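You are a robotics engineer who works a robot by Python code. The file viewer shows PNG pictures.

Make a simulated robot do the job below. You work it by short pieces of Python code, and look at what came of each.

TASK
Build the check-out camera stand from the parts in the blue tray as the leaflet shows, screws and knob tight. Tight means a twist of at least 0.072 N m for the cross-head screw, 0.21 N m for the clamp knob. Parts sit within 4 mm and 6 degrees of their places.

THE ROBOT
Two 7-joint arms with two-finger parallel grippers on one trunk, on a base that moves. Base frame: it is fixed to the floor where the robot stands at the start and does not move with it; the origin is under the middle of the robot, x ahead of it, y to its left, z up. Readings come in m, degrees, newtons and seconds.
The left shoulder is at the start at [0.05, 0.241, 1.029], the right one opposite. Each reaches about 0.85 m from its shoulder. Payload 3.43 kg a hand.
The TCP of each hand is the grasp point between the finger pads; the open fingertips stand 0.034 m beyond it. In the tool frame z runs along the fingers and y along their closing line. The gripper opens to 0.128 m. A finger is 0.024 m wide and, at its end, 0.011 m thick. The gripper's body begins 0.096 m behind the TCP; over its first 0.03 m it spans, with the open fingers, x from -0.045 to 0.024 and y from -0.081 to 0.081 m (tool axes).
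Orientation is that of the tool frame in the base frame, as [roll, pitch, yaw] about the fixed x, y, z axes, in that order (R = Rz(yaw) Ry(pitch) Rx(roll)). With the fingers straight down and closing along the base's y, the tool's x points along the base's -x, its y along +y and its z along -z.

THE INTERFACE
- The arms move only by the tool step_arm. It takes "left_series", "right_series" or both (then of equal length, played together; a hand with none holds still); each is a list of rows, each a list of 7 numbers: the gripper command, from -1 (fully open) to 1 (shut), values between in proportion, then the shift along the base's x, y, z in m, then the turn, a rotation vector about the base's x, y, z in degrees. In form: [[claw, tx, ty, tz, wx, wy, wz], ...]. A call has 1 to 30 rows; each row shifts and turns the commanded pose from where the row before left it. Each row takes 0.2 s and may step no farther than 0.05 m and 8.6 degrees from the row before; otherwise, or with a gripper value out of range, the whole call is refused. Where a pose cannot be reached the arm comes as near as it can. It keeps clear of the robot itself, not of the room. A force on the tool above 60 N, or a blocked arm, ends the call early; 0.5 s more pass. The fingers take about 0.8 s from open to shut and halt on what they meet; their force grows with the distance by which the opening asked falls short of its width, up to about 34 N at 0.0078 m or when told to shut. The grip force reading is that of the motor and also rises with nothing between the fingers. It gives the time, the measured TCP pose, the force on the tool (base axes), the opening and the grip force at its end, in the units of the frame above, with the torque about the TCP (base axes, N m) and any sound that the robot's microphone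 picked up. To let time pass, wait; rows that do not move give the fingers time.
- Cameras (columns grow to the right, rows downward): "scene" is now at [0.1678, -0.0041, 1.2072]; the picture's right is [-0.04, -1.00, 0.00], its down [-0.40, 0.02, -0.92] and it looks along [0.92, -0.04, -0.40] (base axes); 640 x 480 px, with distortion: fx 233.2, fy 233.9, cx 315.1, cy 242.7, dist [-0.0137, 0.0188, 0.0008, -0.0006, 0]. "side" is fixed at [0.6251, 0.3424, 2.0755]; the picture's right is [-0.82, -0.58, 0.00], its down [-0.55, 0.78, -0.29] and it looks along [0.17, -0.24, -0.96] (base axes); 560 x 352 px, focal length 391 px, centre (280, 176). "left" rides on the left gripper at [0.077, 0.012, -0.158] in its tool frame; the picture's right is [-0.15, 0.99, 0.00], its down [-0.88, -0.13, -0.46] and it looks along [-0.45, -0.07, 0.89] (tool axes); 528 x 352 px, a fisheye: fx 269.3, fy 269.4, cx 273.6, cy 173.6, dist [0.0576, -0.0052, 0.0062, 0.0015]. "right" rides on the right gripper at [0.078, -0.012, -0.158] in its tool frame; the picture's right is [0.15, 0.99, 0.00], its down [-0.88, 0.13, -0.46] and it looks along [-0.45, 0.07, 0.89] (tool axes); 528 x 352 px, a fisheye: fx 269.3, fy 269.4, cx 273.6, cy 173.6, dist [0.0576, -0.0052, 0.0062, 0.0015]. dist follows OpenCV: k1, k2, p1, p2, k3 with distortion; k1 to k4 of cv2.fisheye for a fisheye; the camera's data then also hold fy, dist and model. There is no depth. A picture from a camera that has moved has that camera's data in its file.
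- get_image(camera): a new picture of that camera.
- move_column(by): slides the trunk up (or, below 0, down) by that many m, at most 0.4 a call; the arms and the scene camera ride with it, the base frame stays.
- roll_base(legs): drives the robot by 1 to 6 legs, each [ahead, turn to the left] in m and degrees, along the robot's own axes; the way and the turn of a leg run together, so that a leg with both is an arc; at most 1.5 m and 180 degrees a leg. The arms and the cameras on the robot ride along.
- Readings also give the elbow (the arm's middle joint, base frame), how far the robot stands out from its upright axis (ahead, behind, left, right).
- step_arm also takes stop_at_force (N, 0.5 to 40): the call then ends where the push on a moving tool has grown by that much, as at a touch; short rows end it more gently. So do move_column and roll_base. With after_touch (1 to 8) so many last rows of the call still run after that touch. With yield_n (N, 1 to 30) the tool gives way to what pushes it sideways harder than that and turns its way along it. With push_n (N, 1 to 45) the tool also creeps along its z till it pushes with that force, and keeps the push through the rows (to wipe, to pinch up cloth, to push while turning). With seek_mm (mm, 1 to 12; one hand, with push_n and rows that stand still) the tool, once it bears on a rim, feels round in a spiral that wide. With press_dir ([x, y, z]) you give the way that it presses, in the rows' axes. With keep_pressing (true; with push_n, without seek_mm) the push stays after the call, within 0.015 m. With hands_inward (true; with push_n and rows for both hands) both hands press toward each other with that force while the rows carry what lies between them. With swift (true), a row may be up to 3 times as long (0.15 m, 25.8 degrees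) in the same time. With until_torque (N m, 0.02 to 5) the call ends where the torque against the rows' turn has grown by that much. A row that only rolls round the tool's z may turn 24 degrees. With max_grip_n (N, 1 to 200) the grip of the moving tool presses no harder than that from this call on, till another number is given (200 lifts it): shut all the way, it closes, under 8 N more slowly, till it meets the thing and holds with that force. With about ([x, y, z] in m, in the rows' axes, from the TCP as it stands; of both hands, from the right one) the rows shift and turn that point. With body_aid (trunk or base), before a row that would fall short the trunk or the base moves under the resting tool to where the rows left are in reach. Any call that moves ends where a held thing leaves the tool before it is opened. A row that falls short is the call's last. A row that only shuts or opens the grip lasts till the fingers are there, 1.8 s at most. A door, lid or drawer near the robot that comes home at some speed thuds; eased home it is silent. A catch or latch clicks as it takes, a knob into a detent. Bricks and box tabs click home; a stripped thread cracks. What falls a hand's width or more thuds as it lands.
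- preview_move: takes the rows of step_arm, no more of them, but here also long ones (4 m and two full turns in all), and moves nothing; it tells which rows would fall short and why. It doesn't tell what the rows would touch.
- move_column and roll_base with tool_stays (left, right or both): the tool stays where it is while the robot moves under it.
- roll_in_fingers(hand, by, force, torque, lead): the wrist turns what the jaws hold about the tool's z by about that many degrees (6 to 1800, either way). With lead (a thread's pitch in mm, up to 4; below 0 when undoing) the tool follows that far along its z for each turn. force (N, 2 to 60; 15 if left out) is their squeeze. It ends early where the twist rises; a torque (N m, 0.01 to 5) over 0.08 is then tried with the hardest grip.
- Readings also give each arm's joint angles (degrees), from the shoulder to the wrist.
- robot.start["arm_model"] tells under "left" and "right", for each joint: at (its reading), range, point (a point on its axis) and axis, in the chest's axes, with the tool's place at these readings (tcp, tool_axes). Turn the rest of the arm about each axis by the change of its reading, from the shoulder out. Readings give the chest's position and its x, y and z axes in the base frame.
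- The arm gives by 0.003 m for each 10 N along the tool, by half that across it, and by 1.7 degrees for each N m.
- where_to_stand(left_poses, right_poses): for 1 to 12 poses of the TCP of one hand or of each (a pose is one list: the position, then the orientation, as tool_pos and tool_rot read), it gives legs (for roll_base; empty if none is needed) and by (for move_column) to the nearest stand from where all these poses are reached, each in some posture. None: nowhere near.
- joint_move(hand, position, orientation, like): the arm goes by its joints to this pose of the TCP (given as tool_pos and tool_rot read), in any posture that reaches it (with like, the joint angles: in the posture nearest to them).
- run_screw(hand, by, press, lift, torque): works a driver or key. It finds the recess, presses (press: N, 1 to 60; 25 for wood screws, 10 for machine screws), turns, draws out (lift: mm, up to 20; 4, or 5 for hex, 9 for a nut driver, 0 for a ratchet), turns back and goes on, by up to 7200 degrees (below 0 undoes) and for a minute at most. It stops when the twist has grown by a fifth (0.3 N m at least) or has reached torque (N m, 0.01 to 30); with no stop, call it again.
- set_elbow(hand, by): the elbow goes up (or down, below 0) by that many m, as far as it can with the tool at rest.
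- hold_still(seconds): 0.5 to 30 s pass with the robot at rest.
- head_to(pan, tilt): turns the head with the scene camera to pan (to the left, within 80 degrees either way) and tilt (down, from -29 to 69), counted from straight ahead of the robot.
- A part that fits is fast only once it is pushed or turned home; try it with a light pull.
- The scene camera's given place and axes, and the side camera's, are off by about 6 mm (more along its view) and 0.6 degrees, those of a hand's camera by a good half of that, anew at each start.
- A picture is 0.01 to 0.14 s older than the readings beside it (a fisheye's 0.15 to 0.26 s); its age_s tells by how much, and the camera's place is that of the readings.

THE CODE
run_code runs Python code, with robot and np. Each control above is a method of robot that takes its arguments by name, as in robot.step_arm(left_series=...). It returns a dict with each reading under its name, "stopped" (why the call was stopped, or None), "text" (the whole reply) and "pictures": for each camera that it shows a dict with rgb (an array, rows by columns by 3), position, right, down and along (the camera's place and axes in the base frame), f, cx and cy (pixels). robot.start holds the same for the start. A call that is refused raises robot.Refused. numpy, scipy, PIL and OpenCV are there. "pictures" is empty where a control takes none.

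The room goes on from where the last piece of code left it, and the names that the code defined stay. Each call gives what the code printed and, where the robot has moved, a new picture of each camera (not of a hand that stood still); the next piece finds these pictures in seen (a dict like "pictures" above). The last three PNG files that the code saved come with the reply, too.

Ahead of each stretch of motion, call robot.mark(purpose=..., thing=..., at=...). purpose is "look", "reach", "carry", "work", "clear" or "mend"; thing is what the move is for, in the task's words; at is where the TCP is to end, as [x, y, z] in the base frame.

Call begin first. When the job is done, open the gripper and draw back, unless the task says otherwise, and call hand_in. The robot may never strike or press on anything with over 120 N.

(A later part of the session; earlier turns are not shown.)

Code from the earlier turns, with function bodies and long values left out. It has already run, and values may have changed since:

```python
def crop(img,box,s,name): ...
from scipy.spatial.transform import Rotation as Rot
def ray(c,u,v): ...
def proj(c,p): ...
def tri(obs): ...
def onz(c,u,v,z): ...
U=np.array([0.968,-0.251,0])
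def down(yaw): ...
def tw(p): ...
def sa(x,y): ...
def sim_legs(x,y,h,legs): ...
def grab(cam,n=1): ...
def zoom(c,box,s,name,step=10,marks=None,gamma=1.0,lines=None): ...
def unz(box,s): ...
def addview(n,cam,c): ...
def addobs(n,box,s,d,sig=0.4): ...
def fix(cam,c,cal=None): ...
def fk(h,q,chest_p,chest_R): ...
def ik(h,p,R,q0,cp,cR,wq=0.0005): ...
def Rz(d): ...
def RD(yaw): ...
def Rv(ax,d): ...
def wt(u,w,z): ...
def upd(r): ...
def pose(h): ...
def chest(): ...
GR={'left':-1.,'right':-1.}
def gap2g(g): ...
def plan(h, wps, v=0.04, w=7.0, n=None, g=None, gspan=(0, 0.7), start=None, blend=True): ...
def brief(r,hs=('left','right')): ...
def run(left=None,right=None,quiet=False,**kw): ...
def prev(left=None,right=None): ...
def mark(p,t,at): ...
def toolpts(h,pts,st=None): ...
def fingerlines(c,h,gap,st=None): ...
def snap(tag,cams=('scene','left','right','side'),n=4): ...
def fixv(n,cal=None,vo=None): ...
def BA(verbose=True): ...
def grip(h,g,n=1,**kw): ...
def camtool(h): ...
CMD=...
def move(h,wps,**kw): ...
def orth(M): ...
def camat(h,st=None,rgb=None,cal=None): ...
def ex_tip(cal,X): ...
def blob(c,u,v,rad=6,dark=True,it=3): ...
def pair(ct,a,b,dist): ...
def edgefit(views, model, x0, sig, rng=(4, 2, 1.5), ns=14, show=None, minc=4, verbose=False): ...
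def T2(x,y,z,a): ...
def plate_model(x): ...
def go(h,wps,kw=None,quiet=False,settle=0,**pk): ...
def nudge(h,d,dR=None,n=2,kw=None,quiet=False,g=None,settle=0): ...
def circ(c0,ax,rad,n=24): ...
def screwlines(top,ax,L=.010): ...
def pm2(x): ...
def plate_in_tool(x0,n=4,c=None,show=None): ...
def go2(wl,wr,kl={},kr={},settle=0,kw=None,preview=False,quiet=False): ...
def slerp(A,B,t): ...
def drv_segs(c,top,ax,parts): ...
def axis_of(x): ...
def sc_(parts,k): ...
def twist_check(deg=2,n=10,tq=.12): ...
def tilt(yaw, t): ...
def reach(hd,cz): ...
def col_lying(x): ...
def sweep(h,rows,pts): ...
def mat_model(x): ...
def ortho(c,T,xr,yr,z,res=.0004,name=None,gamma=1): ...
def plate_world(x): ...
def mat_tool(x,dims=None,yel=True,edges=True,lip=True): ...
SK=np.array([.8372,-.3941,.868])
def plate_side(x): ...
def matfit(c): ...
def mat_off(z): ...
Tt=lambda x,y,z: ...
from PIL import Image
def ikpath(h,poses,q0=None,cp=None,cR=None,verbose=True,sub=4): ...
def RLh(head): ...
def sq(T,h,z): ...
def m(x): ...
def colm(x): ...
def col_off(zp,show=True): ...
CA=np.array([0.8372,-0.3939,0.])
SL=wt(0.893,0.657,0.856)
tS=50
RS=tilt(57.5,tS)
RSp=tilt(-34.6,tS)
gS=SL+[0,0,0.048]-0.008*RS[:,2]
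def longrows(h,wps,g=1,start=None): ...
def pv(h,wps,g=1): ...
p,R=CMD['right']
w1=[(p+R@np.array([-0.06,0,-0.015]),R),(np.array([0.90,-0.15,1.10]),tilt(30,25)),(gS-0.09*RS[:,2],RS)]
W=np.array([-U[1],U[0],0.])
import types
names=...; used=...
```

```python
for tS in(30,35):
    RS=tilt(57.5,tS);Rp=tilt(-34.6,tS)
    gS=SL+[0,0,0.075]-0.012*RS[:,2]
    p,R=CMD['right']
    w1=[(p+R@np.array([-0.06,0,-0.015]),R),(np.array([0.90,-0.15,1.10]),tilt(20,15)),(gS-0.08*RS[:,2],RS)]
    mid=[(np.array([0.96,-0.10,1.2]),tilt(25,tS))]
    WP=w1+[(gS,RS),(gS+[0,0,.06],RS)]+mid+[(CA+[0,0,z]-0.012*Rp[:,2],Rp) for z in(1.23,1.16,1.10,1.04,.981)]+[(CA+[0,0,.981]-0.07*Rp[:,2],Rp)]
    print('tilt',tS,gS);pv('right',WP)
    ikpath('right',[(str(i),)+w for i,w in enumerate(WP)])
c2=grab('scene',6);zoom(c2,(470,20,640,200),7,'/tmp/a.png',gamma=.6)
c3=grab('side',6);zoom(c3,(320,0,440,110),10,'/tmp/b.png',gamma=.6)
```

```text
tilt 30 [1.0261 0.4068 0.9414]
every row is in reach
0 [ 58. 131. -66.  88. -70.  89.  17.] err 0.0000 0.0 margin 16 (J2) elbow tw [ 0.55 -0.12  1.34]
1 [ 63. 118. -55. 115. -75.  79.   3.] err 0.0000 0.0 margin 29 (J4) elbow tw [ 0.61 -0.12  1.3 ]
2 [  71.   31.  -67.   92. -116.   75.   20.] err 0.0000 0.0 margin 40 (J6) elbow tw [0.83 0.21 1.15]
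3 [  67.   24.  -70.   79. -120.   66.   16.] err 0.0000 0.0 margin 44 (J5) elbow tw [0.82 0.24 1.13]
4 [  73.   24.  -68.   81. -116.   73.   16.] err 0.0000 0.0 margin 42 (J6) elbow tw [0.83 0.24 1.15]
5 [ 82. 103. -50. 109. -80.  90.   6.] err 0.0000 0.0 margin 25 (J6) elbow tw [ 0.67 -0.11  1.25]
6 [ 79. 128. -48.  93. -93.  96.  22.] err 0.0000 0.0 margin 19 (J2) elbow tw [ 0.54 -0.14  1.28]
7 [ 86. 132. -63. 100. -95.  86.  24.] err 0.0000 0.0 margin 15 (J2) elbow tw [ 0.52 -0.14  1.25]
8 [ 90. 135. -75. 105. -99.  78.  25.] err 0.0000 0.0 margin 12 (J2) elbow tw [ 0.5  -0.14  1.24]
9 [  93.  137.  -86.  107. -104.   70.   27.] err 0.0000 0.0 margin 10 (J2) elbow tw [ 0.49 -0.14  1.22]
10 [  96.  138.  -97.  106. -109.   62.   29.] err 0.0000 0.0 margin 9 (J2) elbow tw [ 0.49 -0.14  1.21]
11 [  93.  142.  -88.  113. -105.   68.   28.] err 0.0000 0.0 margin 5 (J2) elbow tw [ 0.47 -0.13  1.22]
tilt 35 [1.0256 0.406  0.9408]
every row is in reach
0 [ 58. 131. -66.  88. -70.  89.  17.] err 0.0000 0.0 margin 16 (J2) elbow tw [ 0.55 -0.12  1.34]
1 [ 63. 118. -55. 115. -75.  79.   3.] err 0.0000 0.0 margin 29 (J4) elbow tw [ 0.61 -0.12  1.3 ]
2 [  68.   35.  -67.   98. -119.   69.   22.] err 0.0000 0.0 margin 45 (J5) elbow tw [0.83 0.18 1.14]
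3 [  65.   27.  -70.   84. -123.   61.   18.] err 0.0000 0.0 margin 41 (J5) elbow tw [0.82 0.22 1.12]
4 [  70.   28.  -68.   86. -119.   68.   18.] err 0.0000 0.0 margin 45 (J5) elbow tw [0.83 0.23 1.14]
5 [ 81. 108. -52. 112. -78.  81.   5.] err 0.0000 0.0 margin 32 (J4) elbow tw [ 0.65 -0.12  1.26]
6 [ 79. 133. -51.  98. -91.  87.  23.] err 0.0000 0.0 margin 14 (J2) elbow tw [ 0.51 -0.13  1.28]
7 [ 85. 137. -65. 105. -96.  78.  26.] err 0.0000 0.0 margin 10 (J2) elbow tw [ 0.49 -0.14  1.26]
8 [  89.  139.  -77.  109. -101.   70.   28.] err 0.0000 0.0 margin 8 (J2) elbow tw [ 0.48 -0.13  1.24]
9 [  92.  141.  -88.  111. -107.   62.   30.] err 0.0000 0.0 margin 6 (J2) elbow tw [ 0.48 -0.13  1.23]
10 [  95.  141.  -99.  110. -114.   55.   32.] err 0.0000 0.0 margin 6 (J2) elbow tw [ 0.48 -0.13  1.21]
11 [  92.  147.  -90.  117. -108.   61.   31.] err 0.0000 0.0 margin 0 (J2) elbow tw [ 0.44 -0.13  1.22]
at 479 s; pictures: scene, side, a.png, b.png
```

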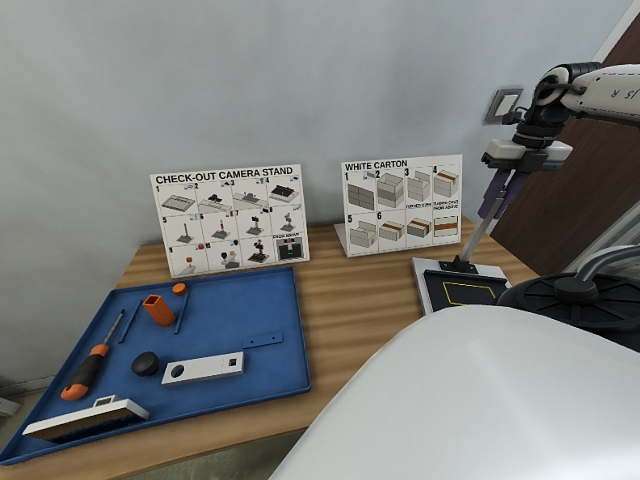

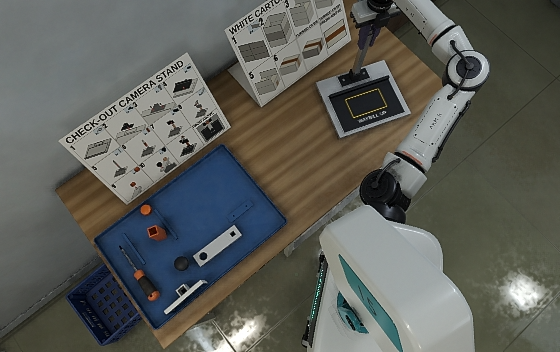

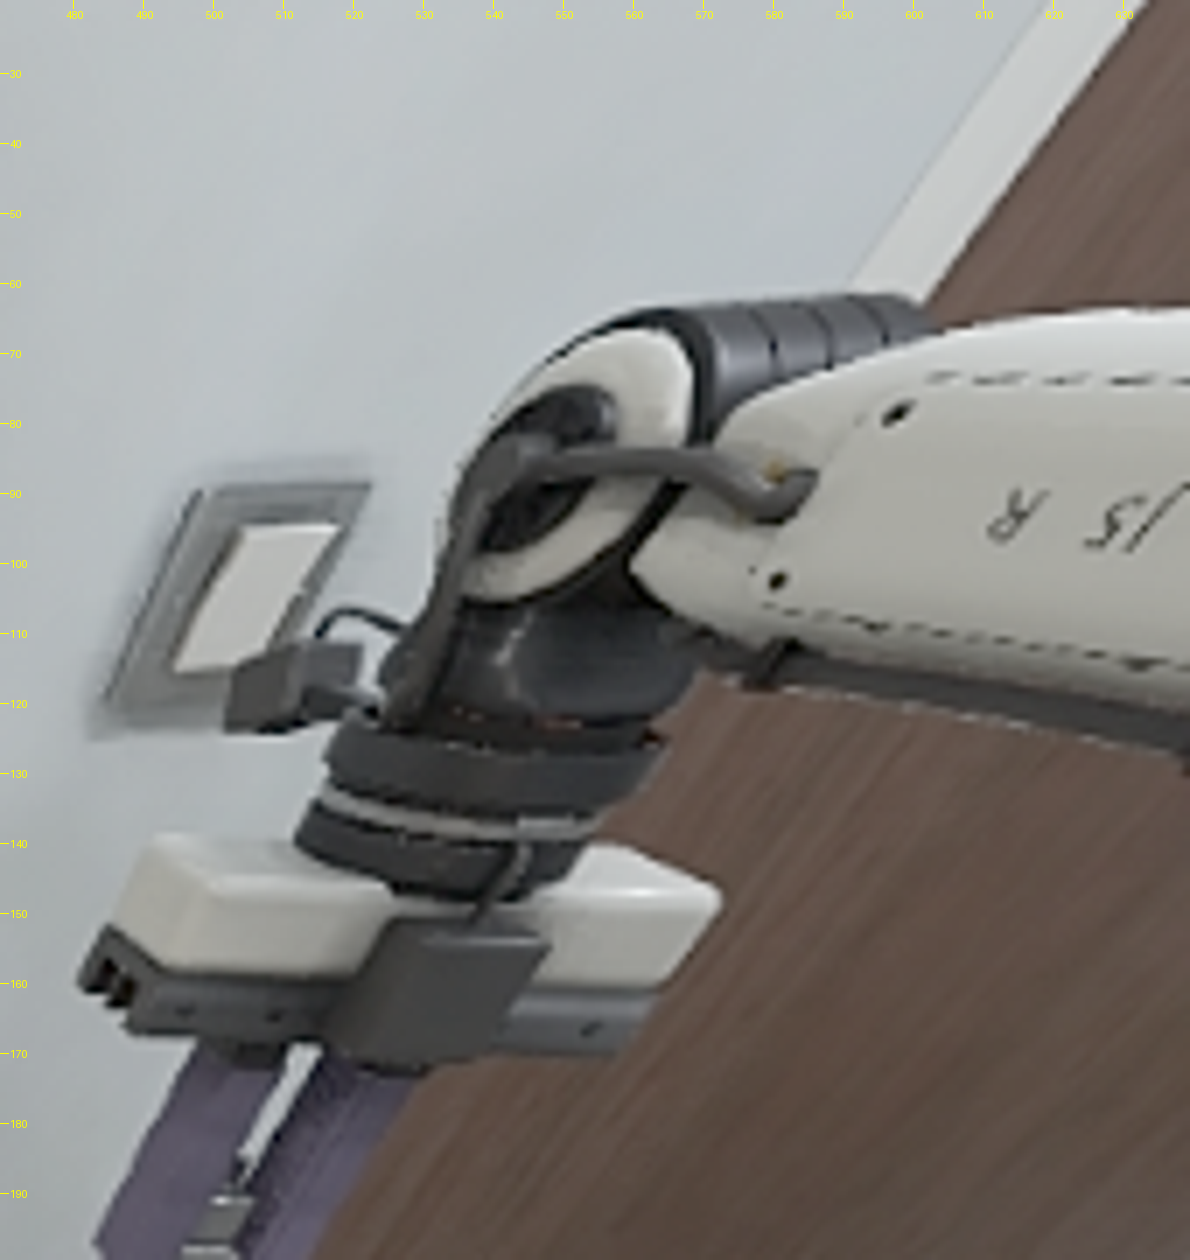

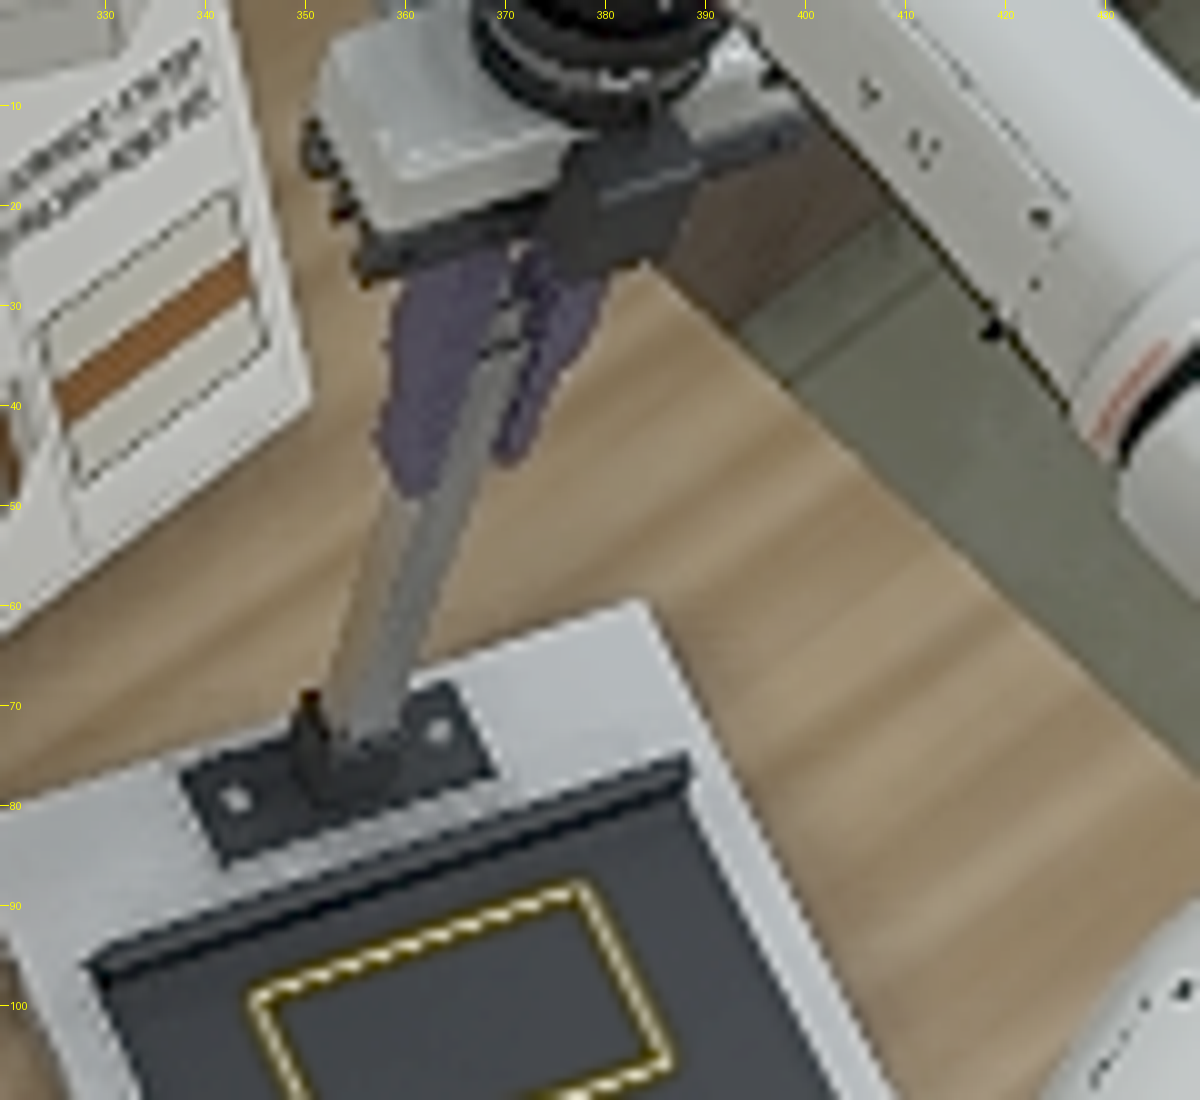

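```python
def hand_pts(gap):
    P=[]
    for s in(-1,1):
        for z in np.linspace(-.096,.034,8):
            th=.011 if z>-.008 else .017
            for xx in(-.012,.012):
                for yy in(gap/2,gap/2+th): P.append([xx,s*yy,z])
    for z in(-.096,-.126):
        for xx in np.linspace(-.045,.024,4):
            for yy in np.linspace(-.081,.081,9): P.append([xx,yy,z])
    for dx in(-.016,.016):
        for dy in(-.02,.02):
            for dz in(0.006,-.03): P.append([.078+dx,-.012+dy,-.158+dz])
    return np.array(P)
def clearance(rows,fn,extra=None,h='right'):
    p,R=CMD[h];out=[]
    for q in rows:
        for s in(.5,.5):
            p=p+np.array(q[1:4])*s;R=Rot.from_rotvec(np.array(q[4:])*s,degrees=True).as_matrix()@R
            P=hand_pts(max(0.0,(1-q[0])*.064))
            if extra is not None: P=np.vstack([P,extra])
            d=fn(p+P@R.T).min()
        out.append(round(float(d),3))
    return out
def dcol(P):
    return np.hypot(np.clip(np.hypot(*(P[:,:2]-CA[:2]).T)-.012,0,None),np.clip(P[:,2]-1.142,0,None))
tS=30;RS=tilt(57.5,tS);RSp=tilt(-34.6,tS)
gS=SL+[0,0,0.075]-0.012*RS[:,2]
p,R=CMD['right']
w1=[(p+R@np.array([-0.075,0,-0.015]),R),(np.array([0.89,-0.12,1.10]),tilt(15,12)),(gS-0.08*RS[:,2],RS)]
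GR['right']=gap2g(.06);rows=move('right',w1,n=26);GR['right']=1
cl_=clearance(rows,dcol);print(cl_)
if min(cl_)>0.012:
    mark('clear','column',w1[0][0])
    r=grip('right',gap2g(.06))
    mark('reach','sleeve',gS)
    r=go('right',w1,n=26,settle=3)
    c=grab('right',8);zoom(c,(170,20,390,220),5,'/tmp/a.png',gamma=.8)
```

```text
[0.018, 0.018, 0.027, 0.043, 0.049, 0.053, 0.071, 0.089, 0.117, 0.141, 0.167, 0.2, 0.236, 0.273, 0.31, 0.348, 0.387, 0.427, 0.468, 0.509, 0.549, 0.584, 0.612, 0.633, 0.645, 0.651]
t 479.5
right: p [0.8374, -0.3938, 1.0923] tw [ 0.9094 -0.171   1.0923] rot [-179.9, 0.1, -34.7] F [0.5, 0.4, 0.5] T [0.01, 0.02, 0.0] gap 0.0594 gf 0.0
   q [53.3, 119.6, -62.4, 72.2, -72.0, 90.4, 13.1] elbow [0.566, -0.2673, 1.321]
right joints allow a turn about the tool's z of: [220.0, -180.0]
stops so far: 1
t 485.4
right: p [1.0049, 0.3746, 1.0129] tw [0.8787 0.6148 1.0129] rot [-179.8, -29.9, 57.5] F [-0.8, 0.5, -0.1] T [0.0, 0.0, -0.05] gap 0.0594 gf 0.1
   q [65.7, 28.6, -58.2, 92.1, -120.5, 80.3, 17.0] elbow [0.8503, 0.0004, 1.128]
right joints allow a turn about the tool's z of: [180.0, -190.0]
stops so far: 1
at 485 s; pictures: scene, right, left, side, a.png
```

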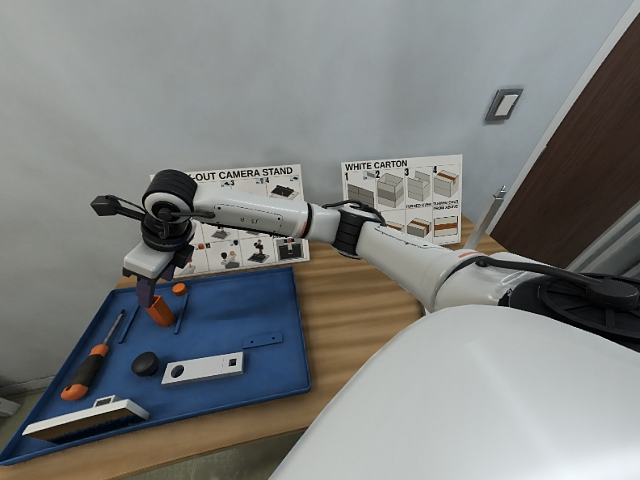

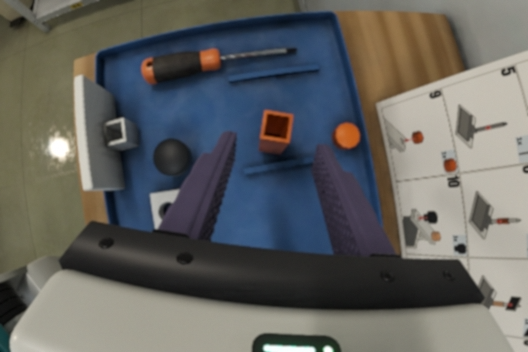

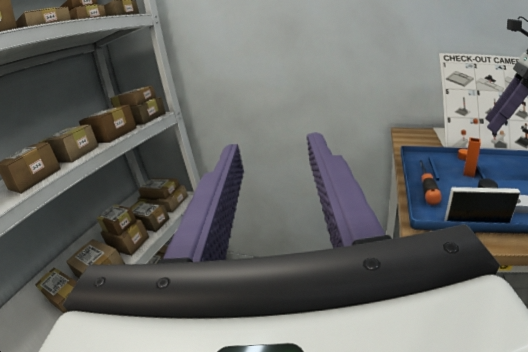

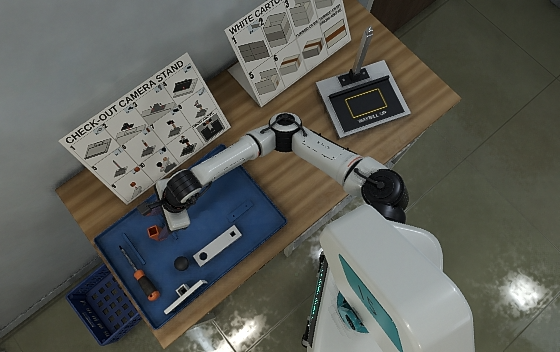

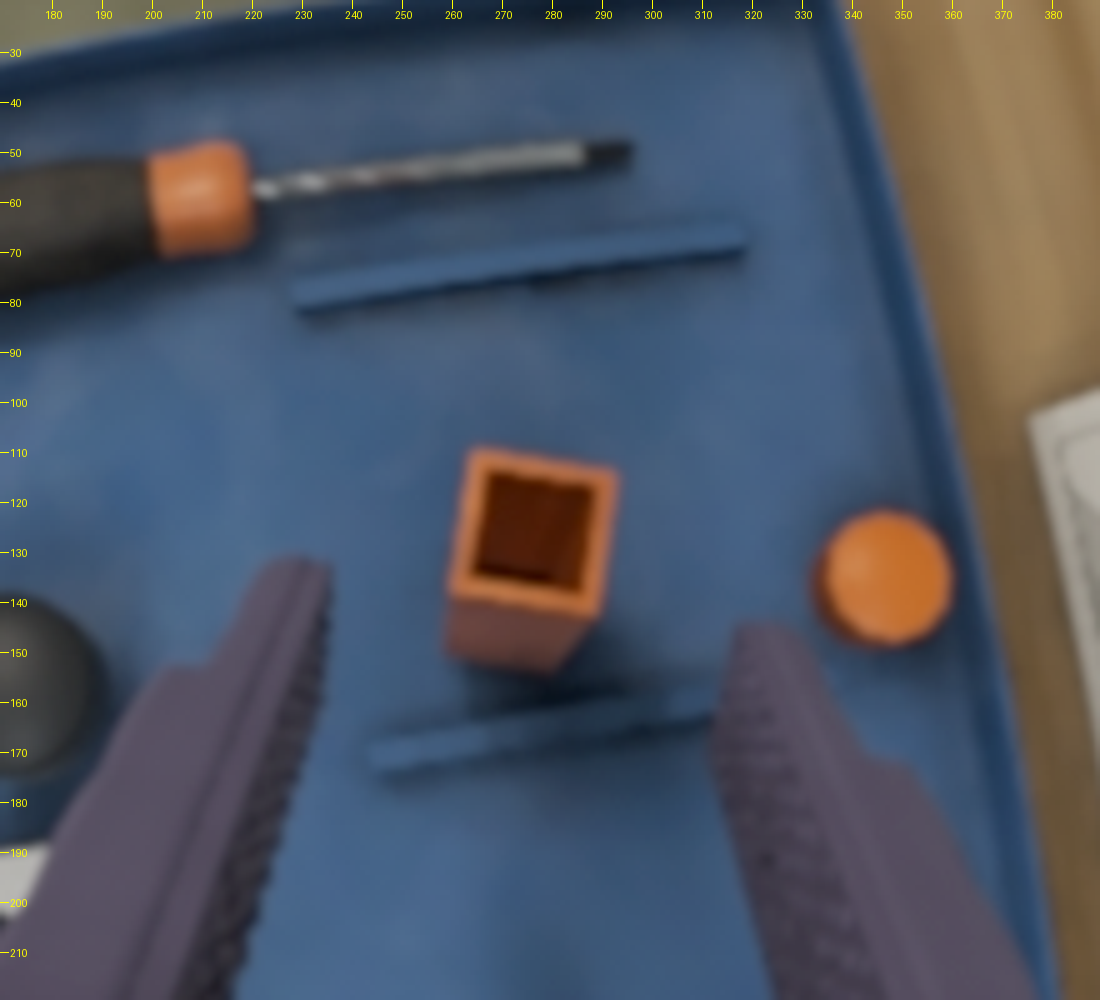

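```python
c=grab('right',8);cb=camat('right',st=pose('right'),rgb=c['rgb']);VS1=cb
def slm(x):
    T=T2(*x[:4]);o=x[4];i=x[5]
    return sq(T,o,0)+sq(T,i,0)+[(T(-o,-o,0),T(-o,-o,-.09)),(T(-o,o,0),T(-o,o,-.09)),(T(-o,-o,-.09),T(-o,o,-.09))]
xs=edgefit([cb],slm,[SL[0],SL[1],.946,57.5,.014,.0105],[.004,.004,.001,4,.001,.001],rng=(3,2,1.5),show={0:((245,95,305,165),12,'/tmp/a.png',.8)},verbose=True);print(xs,SL)
zoom(c,(60,65,210,235),6,'/tmp/b.png',gamma=.7)
```

```text
n 154 med px 0.09892075346679985
[ 1.0301  0.4127  0.9451 56.5276  0.0139  0.0102] [1.0293 0.4118 0.856 ]
at 485 s; pictures: a.png, b.png
```

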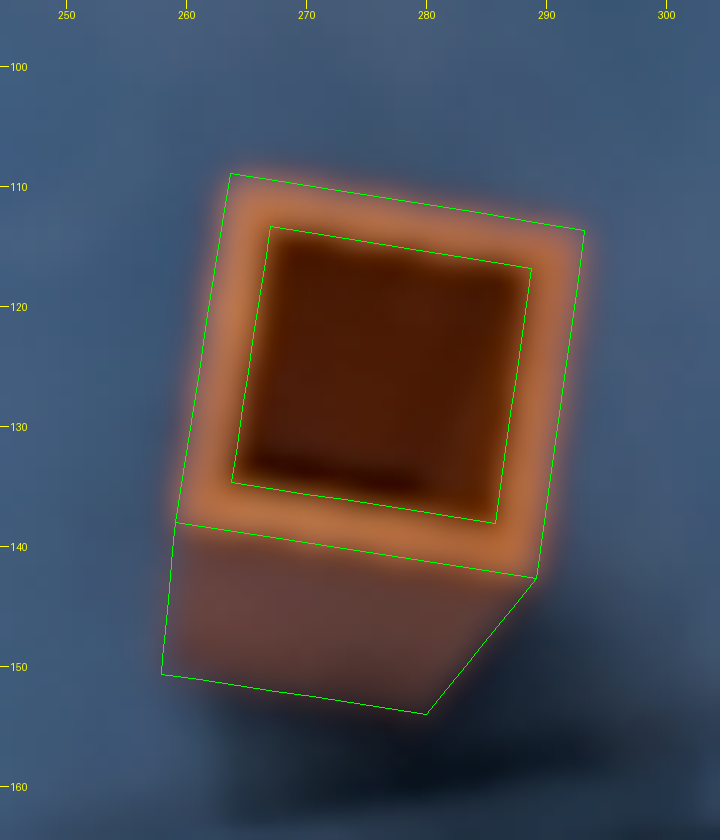

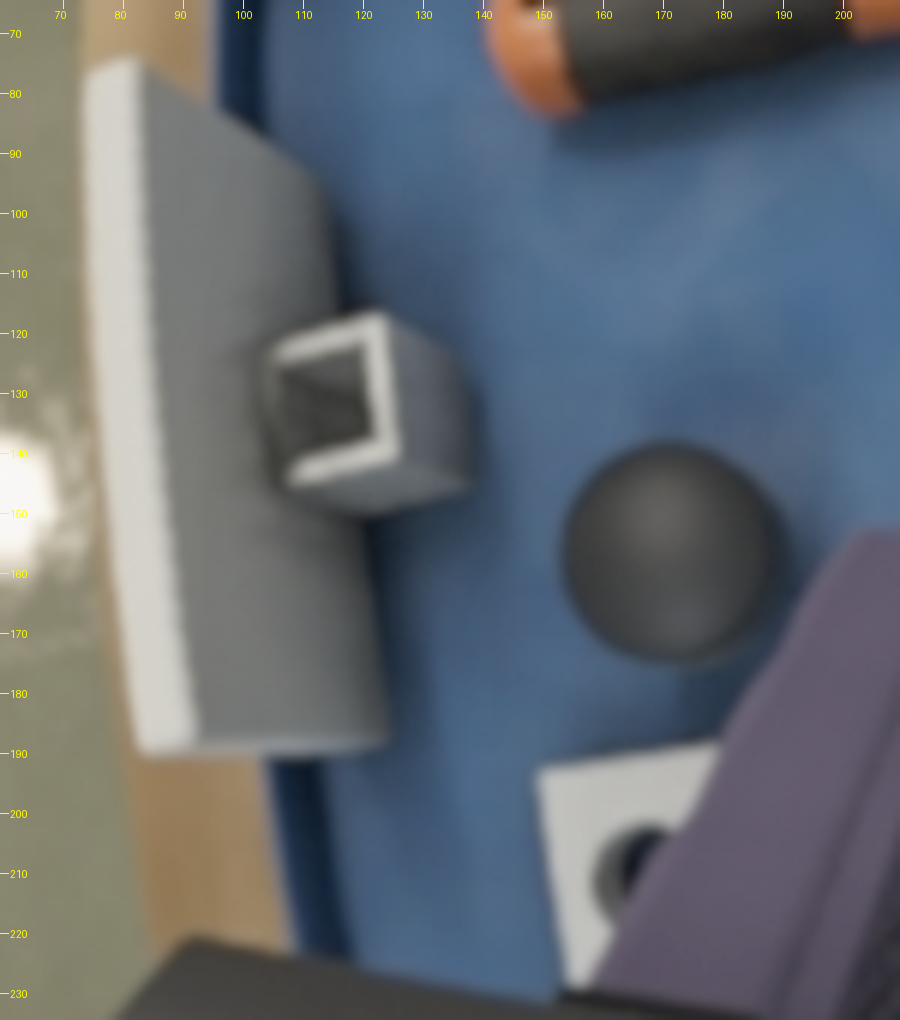

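```python
def goto_meas(h,p,R,**kw):
    # target given in the measured frame; keep the present command offset
    return go(h,[(np.array(p)+CMD[h][0]-pose(h)[0],R)],**kw)
RS=tilt(56.5,30);SLc=np.array([xs[0],xs[1],0])
gS=SLc+[0,0,.931]-0.012*RS[:,2]
mark('reach','sleeve',gS)
r=goto_meas('right',gS,RS,n=6,g=gap2g(.045),settle=2)
c=grab('right',8);cb=camat('right',st=pose('right'),rgb=c['rgb']);VS2=cb
xs2=edgefit([cb],lambda x:slm(x)[:8],[xs[0],xs[1],.9455,56.5,.014,.0105],[.004,.004,.001,4,.0005,.0005],rng=(4,2,1.5),show={0:((220,110,330,220),9,'/tmp/a.png',.8)},verbose=True);print(xs2)
p,R=pose('right');print(R.T@(xs2[:3]-p))
```

```text
t 487.1
right: p [1.0273, 0.4067, 0.9408] tw [0.8923 0.6515 0.9408] rot [-179.8, -29.7, 56.6] F [-0.8, -0.6, 0.0] T [-0.01, -0.05, 0.0] gap 0.0457 gf 0.1
   q [62.2, 22.0, -61.9, 79.3, -125.3, 71.1, 13.5] elbow [0.8442, 0.0323, 1.1028]
right joints allow a turn about the tool's z of: [180.0, -190.0]
stops so far: 1
n 112 med px 0.10765729093555772
[ 1.0305  0.4129  0.9454 56.1576  0.0137  0.0102]
[ 0.0083 -0.0008 -0.0005]
at 487 s; pictures: scene, right, left, side, a.png
```

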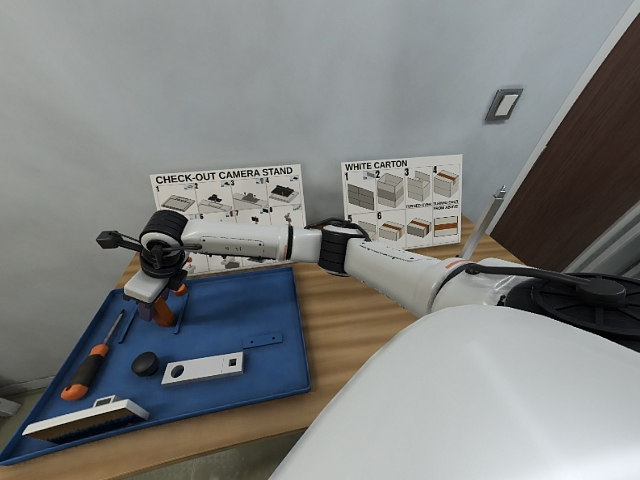

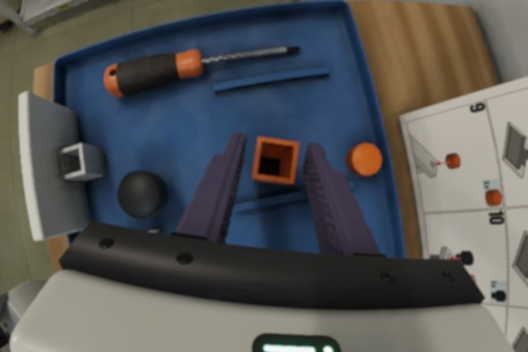

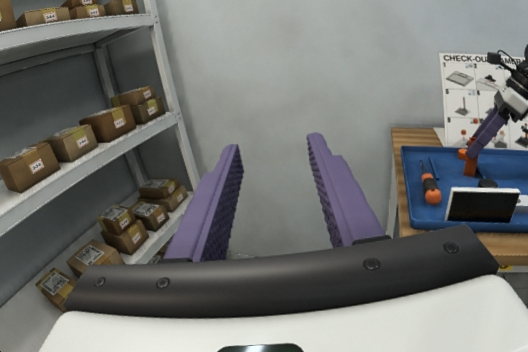

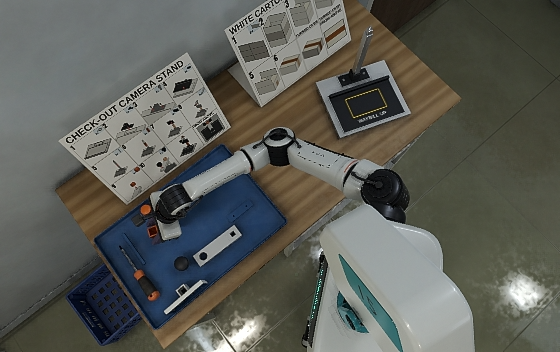

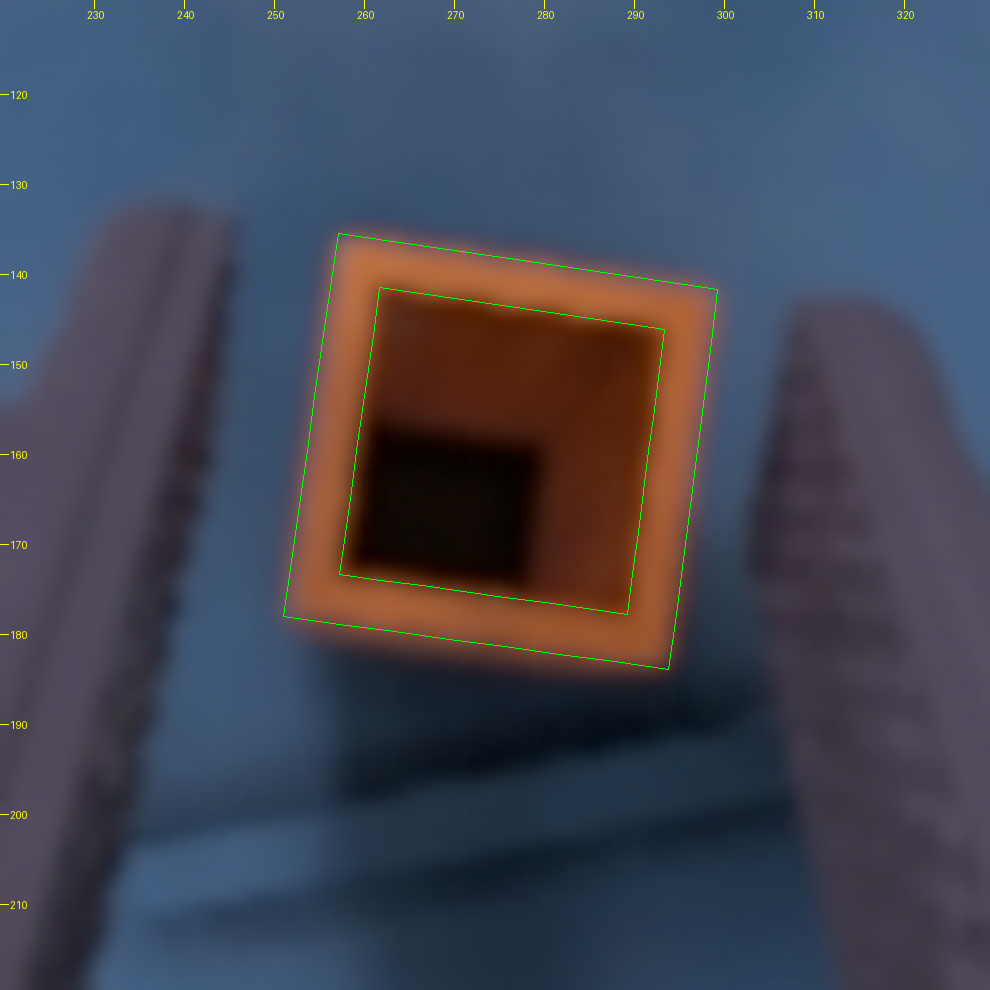

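```python
r=nudge('right',CMD['right'][1]@np.array([0,-0.0006,0]),n=1,g=1,settle=4)
c=grab('right',8);cb=camat('right',st=pose('right'),rgb=c['rgb'])
xs3=edgefit([cb],lambda x:slm(x)[:8],[xs2[0],xs2[1],.9455,56.5,.0138,.0102],[.004,.004,.001,4,.0005,.0005],rng=(4,2,1.5),verbose=True);print(xs3)
p,R=pose('right');SLT=R.T@(xs3[:3]-p);SLU=R.T@np.array([0,0,1.]);print(SLT,SLU,np.degrees(np.arctan2(SLU[0],-SLU[2])))
RSp=tilt(-34.6,30)
top=CA+[0,0,1.150+0.09]-RSp@SLT
p=CMD['right'][0]
w2=[(p+[0,0,.05],RS),(np.array([0.98,-0.05,1.19]),tilt(25,30)),(top+[0.045,0.07,0.003],tilt(-22,30)),(top,RSp)]
ext=np.array([SLT-SLU*s for s in(0,.045,.09)])
rows=move('right',w2,n=25);print(clearance(rows,dcol,ext));prev(right=rows)
```

```text
t 488.7
right: p [1.0266, 0.4075, 0.9419] tw [0.8915 0.6521 0.9419] rot [-179.8, -29.7, 56.2] F [-0.8, -0.4, -0.2] T [-0.02, 0.03, 0.02] gap 0.0266 gf 34.2
   q [62.2, 21.8, -62.0, 79.3, -125.8, 71.1, 14.2] elbow [0.8447, 0.0365, 1.1025]
right joints allow a turn about the tool's z of: [180.0, -190.0]
stops so far: 1
n 107 med px 0.1939807139180398
[ 1.0302  0.4127  0.9455 55.8939  0.0136  0.0103]
[0.0073 0.0001 0.    ] [ 0.4955 -0.003  -0.8686] 29.700150228361846
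[0.688, 0.688, 0.682, 0.66, 0.623, 0.581, 0.538, 0.495, 0.454, 0.414, 0.375, 0.339, 0.306, 0.274, 0.24, 0.209, 0.184, 0.169, 0.148, 0.105, 0.065, 0.033, 0.012, 0.008, 0.008]
25 rows: every row is in reach
at 489 s; pictures: scene, right, left, side
```

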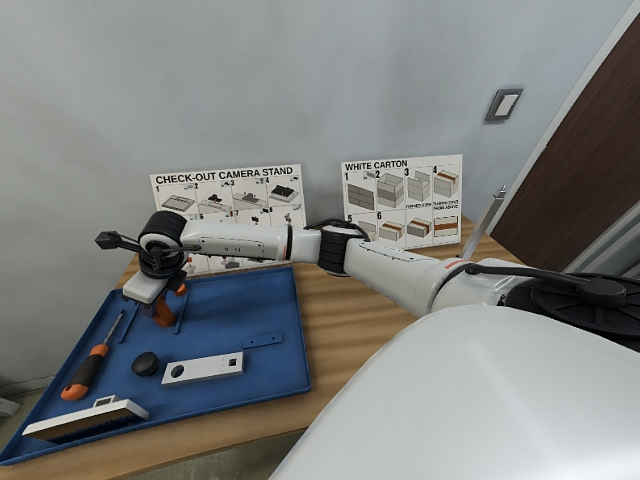

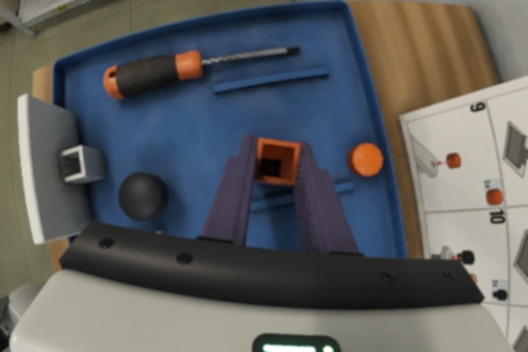

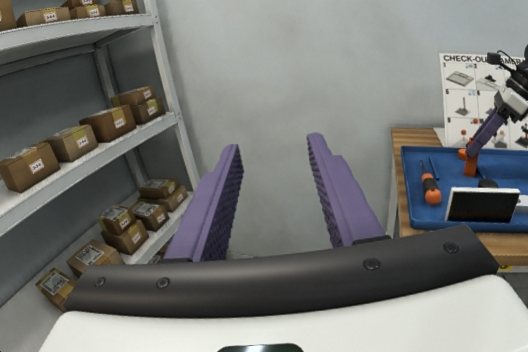

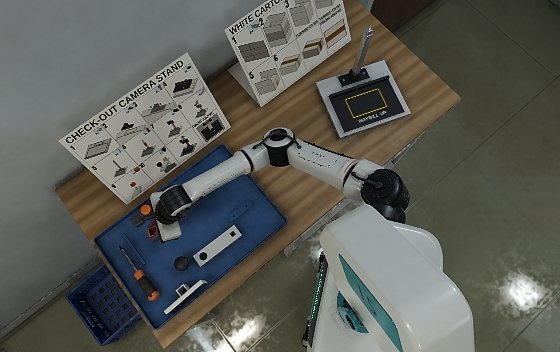

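```python
top=top+[0,0,.004]
w2=[(p+[0,0,.05],RS),(np.array([0.98,-0.05,1.19]),tilt(25,30)),(top+[0.045,0.07,0.003],tilt(-22,30)),(top,RSp)]
mark('carry','sleeve',top)
r=go('right',w2,n=25,settle=4)
c=grab('right',8);zoom(c,(225,110,335,220),9,'/tmp/a.png',gamma=.6)
c2=grab('scene',6);zoom(c2,(440,60,600,290),5,'/tmp/b.png',gamma=.7)
```

```text
t 494.6
right: p [0.8317, -0.3919, 1.2431] tw [ 0.9035 -0.1706  1.2431] rot [-179.9, -29.9, -34.8] F [0.0, -0.1, -1.1] T [-0.02, 0.01, -0.04] gap 0.0266 gf 34.1
   q [67.8, 134.7, -48.5, 92.2, -83.3, 85.8, 21.2] elbow [0.4705, -0.2546, 1.3215]
right joints allow a turn about the tool's z of: [150.0, -190.0]
stops so far: 1
at 495 s; pictures: scene, right, side, a.png, b.png
```

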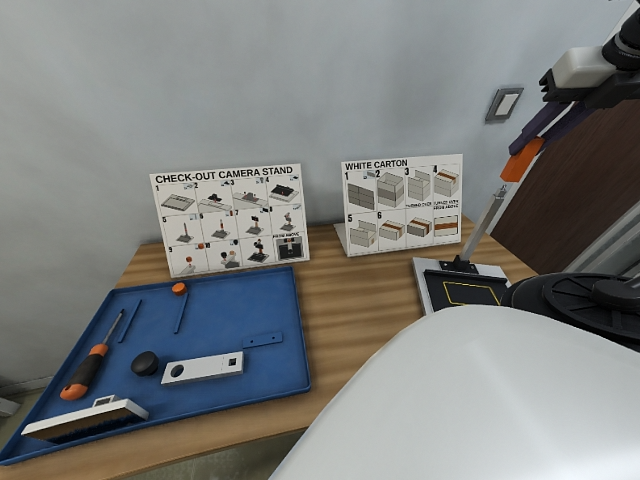

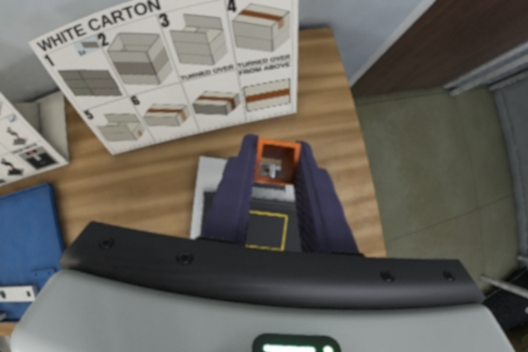

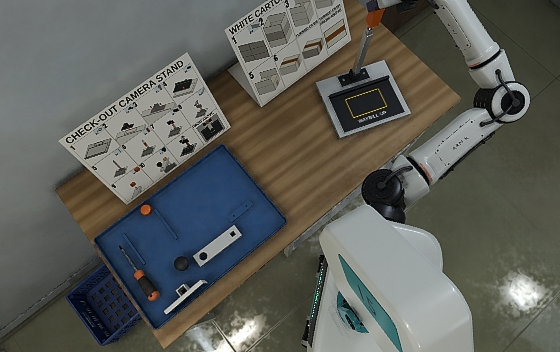

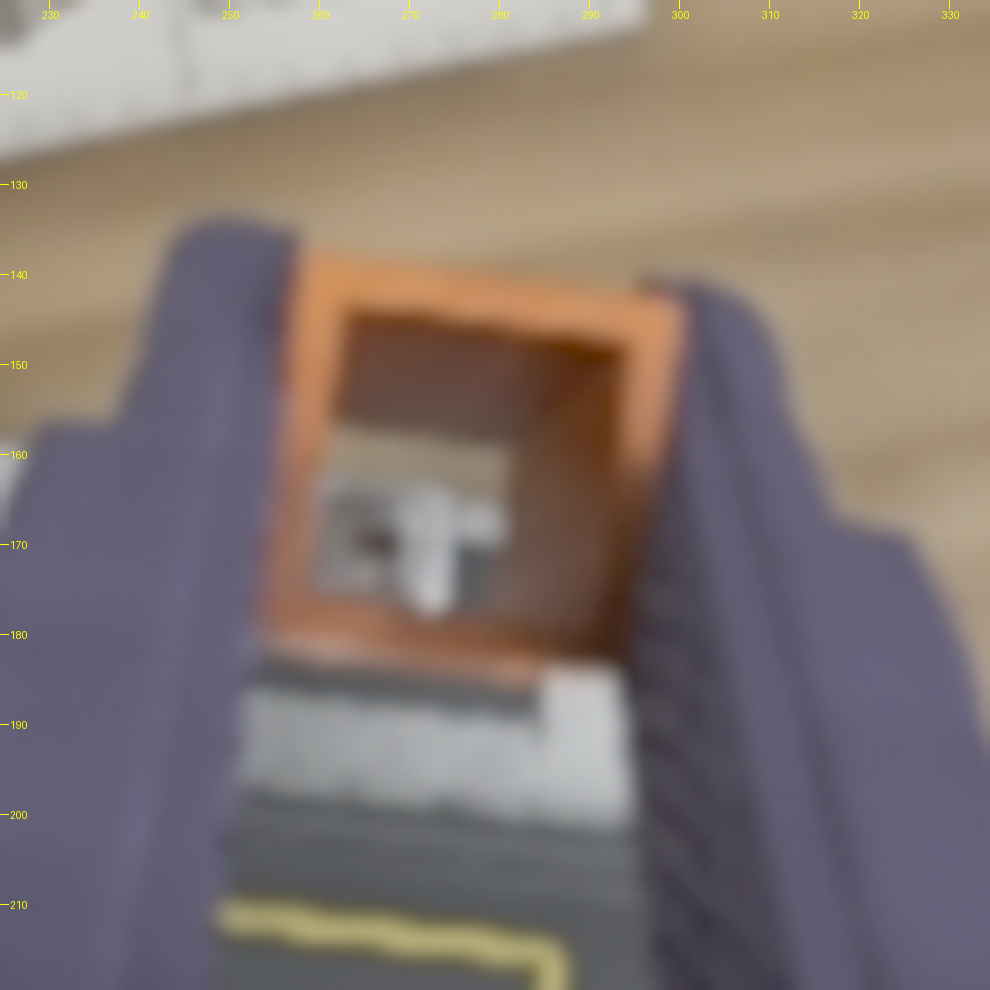

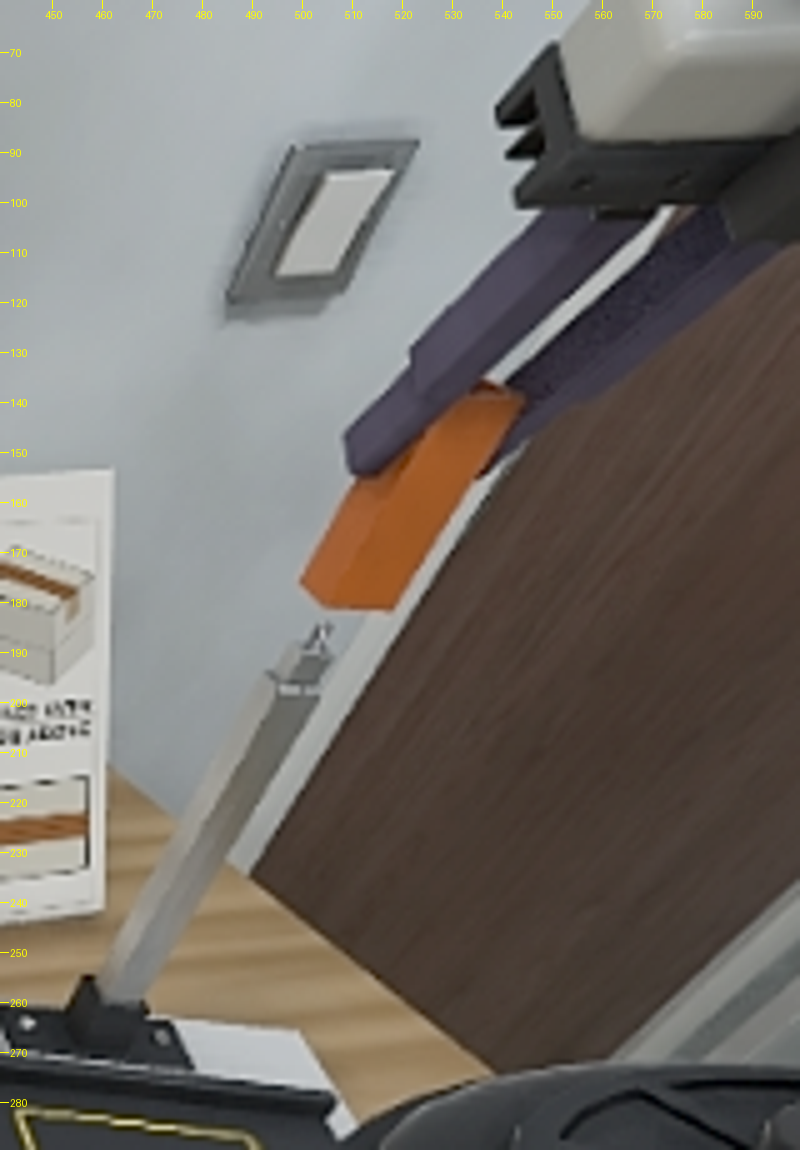

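```python
def slv_view(tag='/tmp/a.png',off=(0,0)):
    c=grab('right',8);p,R=pose('right');cb=camat('right',st=(p,R),rgb=c['rgb'])
    tp=p+R@SLT
    def mm(x):
        T=T2(x[0],x[1],tp[2],x[2]);Tb=T2(x[3],x[4],tp[2]-.09,x[2]);i=.0103
        return sq(T,i,0)+[(Tb(i,-i,0),Tb(i,i,0)),(Tb(i,-i,0),Tb(-i*.6,-i,0))]
    x=edgefit([cb],mm,[tp[0],tp[1],-34.7,tp[0],tp[1]],[.002,.002,1,.002,.002],rng=(2.5,1.5))
    print('sleeve top',x[:2],'bottom',x[3:],'yaw',x[2],'pred',tp)
    Tc=T2(CA[0]+off[0],CA[1]+off[1],0,-34.55)
    ln=mm(x)+sq(Tc,.010,1.1105)+sq(Tc,.007,1.129)
    L=[proj(cb,np.linspace(a,b,5)) for a,b in ln]+[proj(cb,circ(Tc(0,0,1.142),[0,0,1],.0025))]
    im1=zoom(c,(250,140,300,190),14,None,gamma=.8);im2=zoom(c,(250,140,300,190),14,None,gamma=.8,lines=L)
    im=Image.new('RGB',(1400,700));im.paste(im1,(0,0));im.paste(im2,(700,0));im.save(tag)
    return cb,x
cb,xsl=slv_view()
TPl=T2(*SK,-34.55)
def plm(x):
    T=T2(x[0],x[1],.868,x[2]);return [(T(.028,.13,0),T(.028,.095,0)),(T(.028,.13,0),T(-.11,.13,0))]
print(edgefit([cb],plm,[SK[0],SK[1],-34.55],[.004,.004,.3],rng=(3,1.5),show={0:((180,140,260,250),7,'/tmp/b.png',.8)}),SK)
```

```text
sleeve top [ 0.8365 -0.3957] bottom [ 0.8371 -0.3963] yaw -34.83903506452602 pred [ 0.8368 -0.3956  1.2467]
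[  0.8387  -0.3937 -34.6673] [ 0.8372 -0.3941  0.868 ]
at 495 s; pictures: a.png, b.png
```

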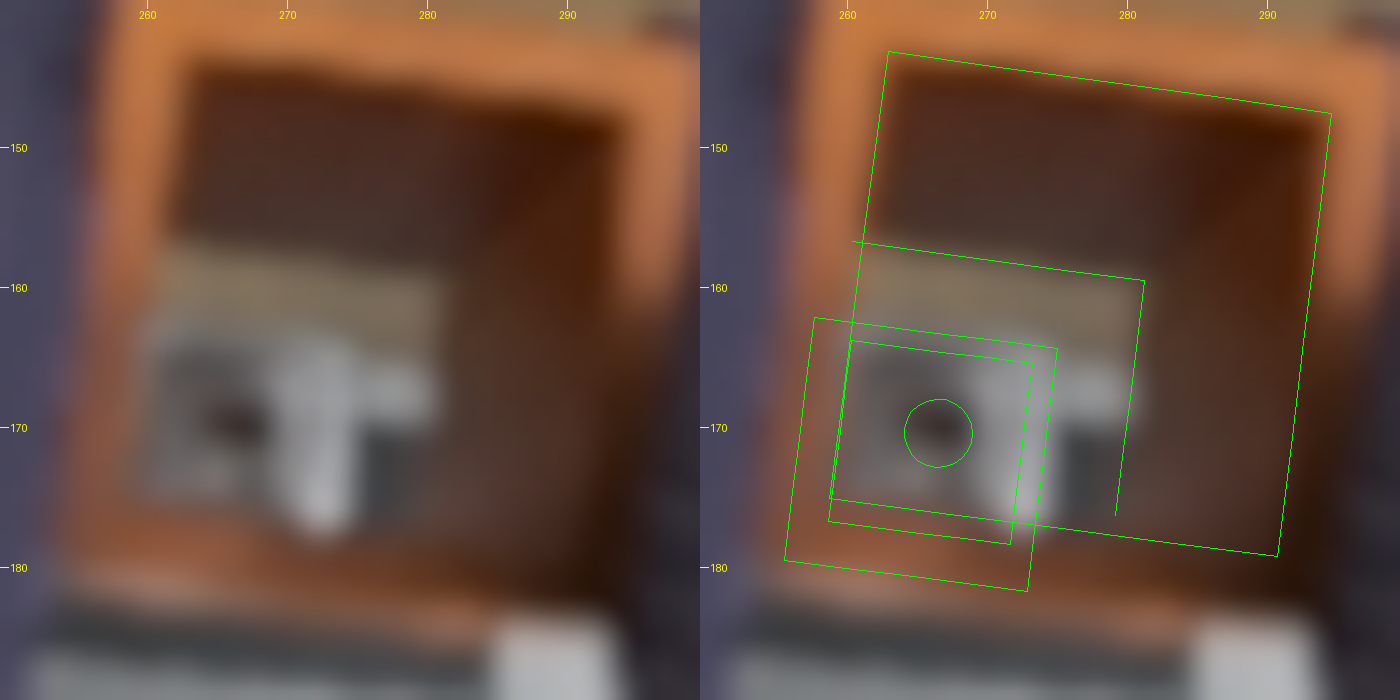

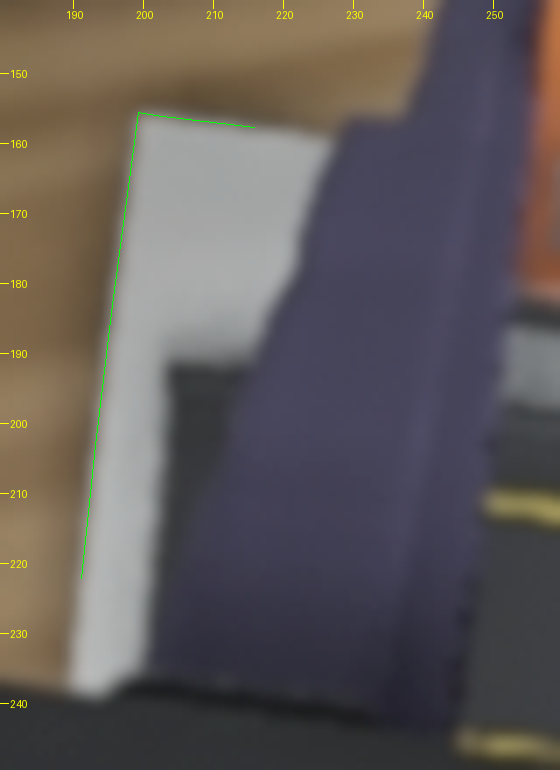

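```python
p,R=CMD['right'];d=np.array([0.0005,0.0023,0])
mark('carry','sleeve',CA+[0,0,.996]-RSp@SLT)
r=go('right',[(p+d+[0,0,-.015],R),(p+d+[0,0,-.042],R)],n=5,settle=3)
cb,xsl=slv_view()
```

```text
t 496.3
right: p [0.8324, -0.3873, 1.2006] tw [ 0.903  -0.166   1.2006] rot [-180.0, -29.9, -34.8] F [0.7, 0.2, 0.1] T [-0.02, 0.02, -0.01] gap 0.0266 gf 34.0
   q [73.2, 135.6, -56.8, 98.1, -86.5, 81.4, 23.7] elbow [0.4601, -0.2541, 1.304]
right joints allow a turn about the tool's z of: [150.0, -190.0]
stops so far: 1
sleeve top [ 0.8371 -0.3911] bottom [ 0.8368 -0.3908] yaw -34.327722390055655 pred [ 0.8375 -0.391   1.2042]
at 496 s; pictures: scene, right, side, a.png
```

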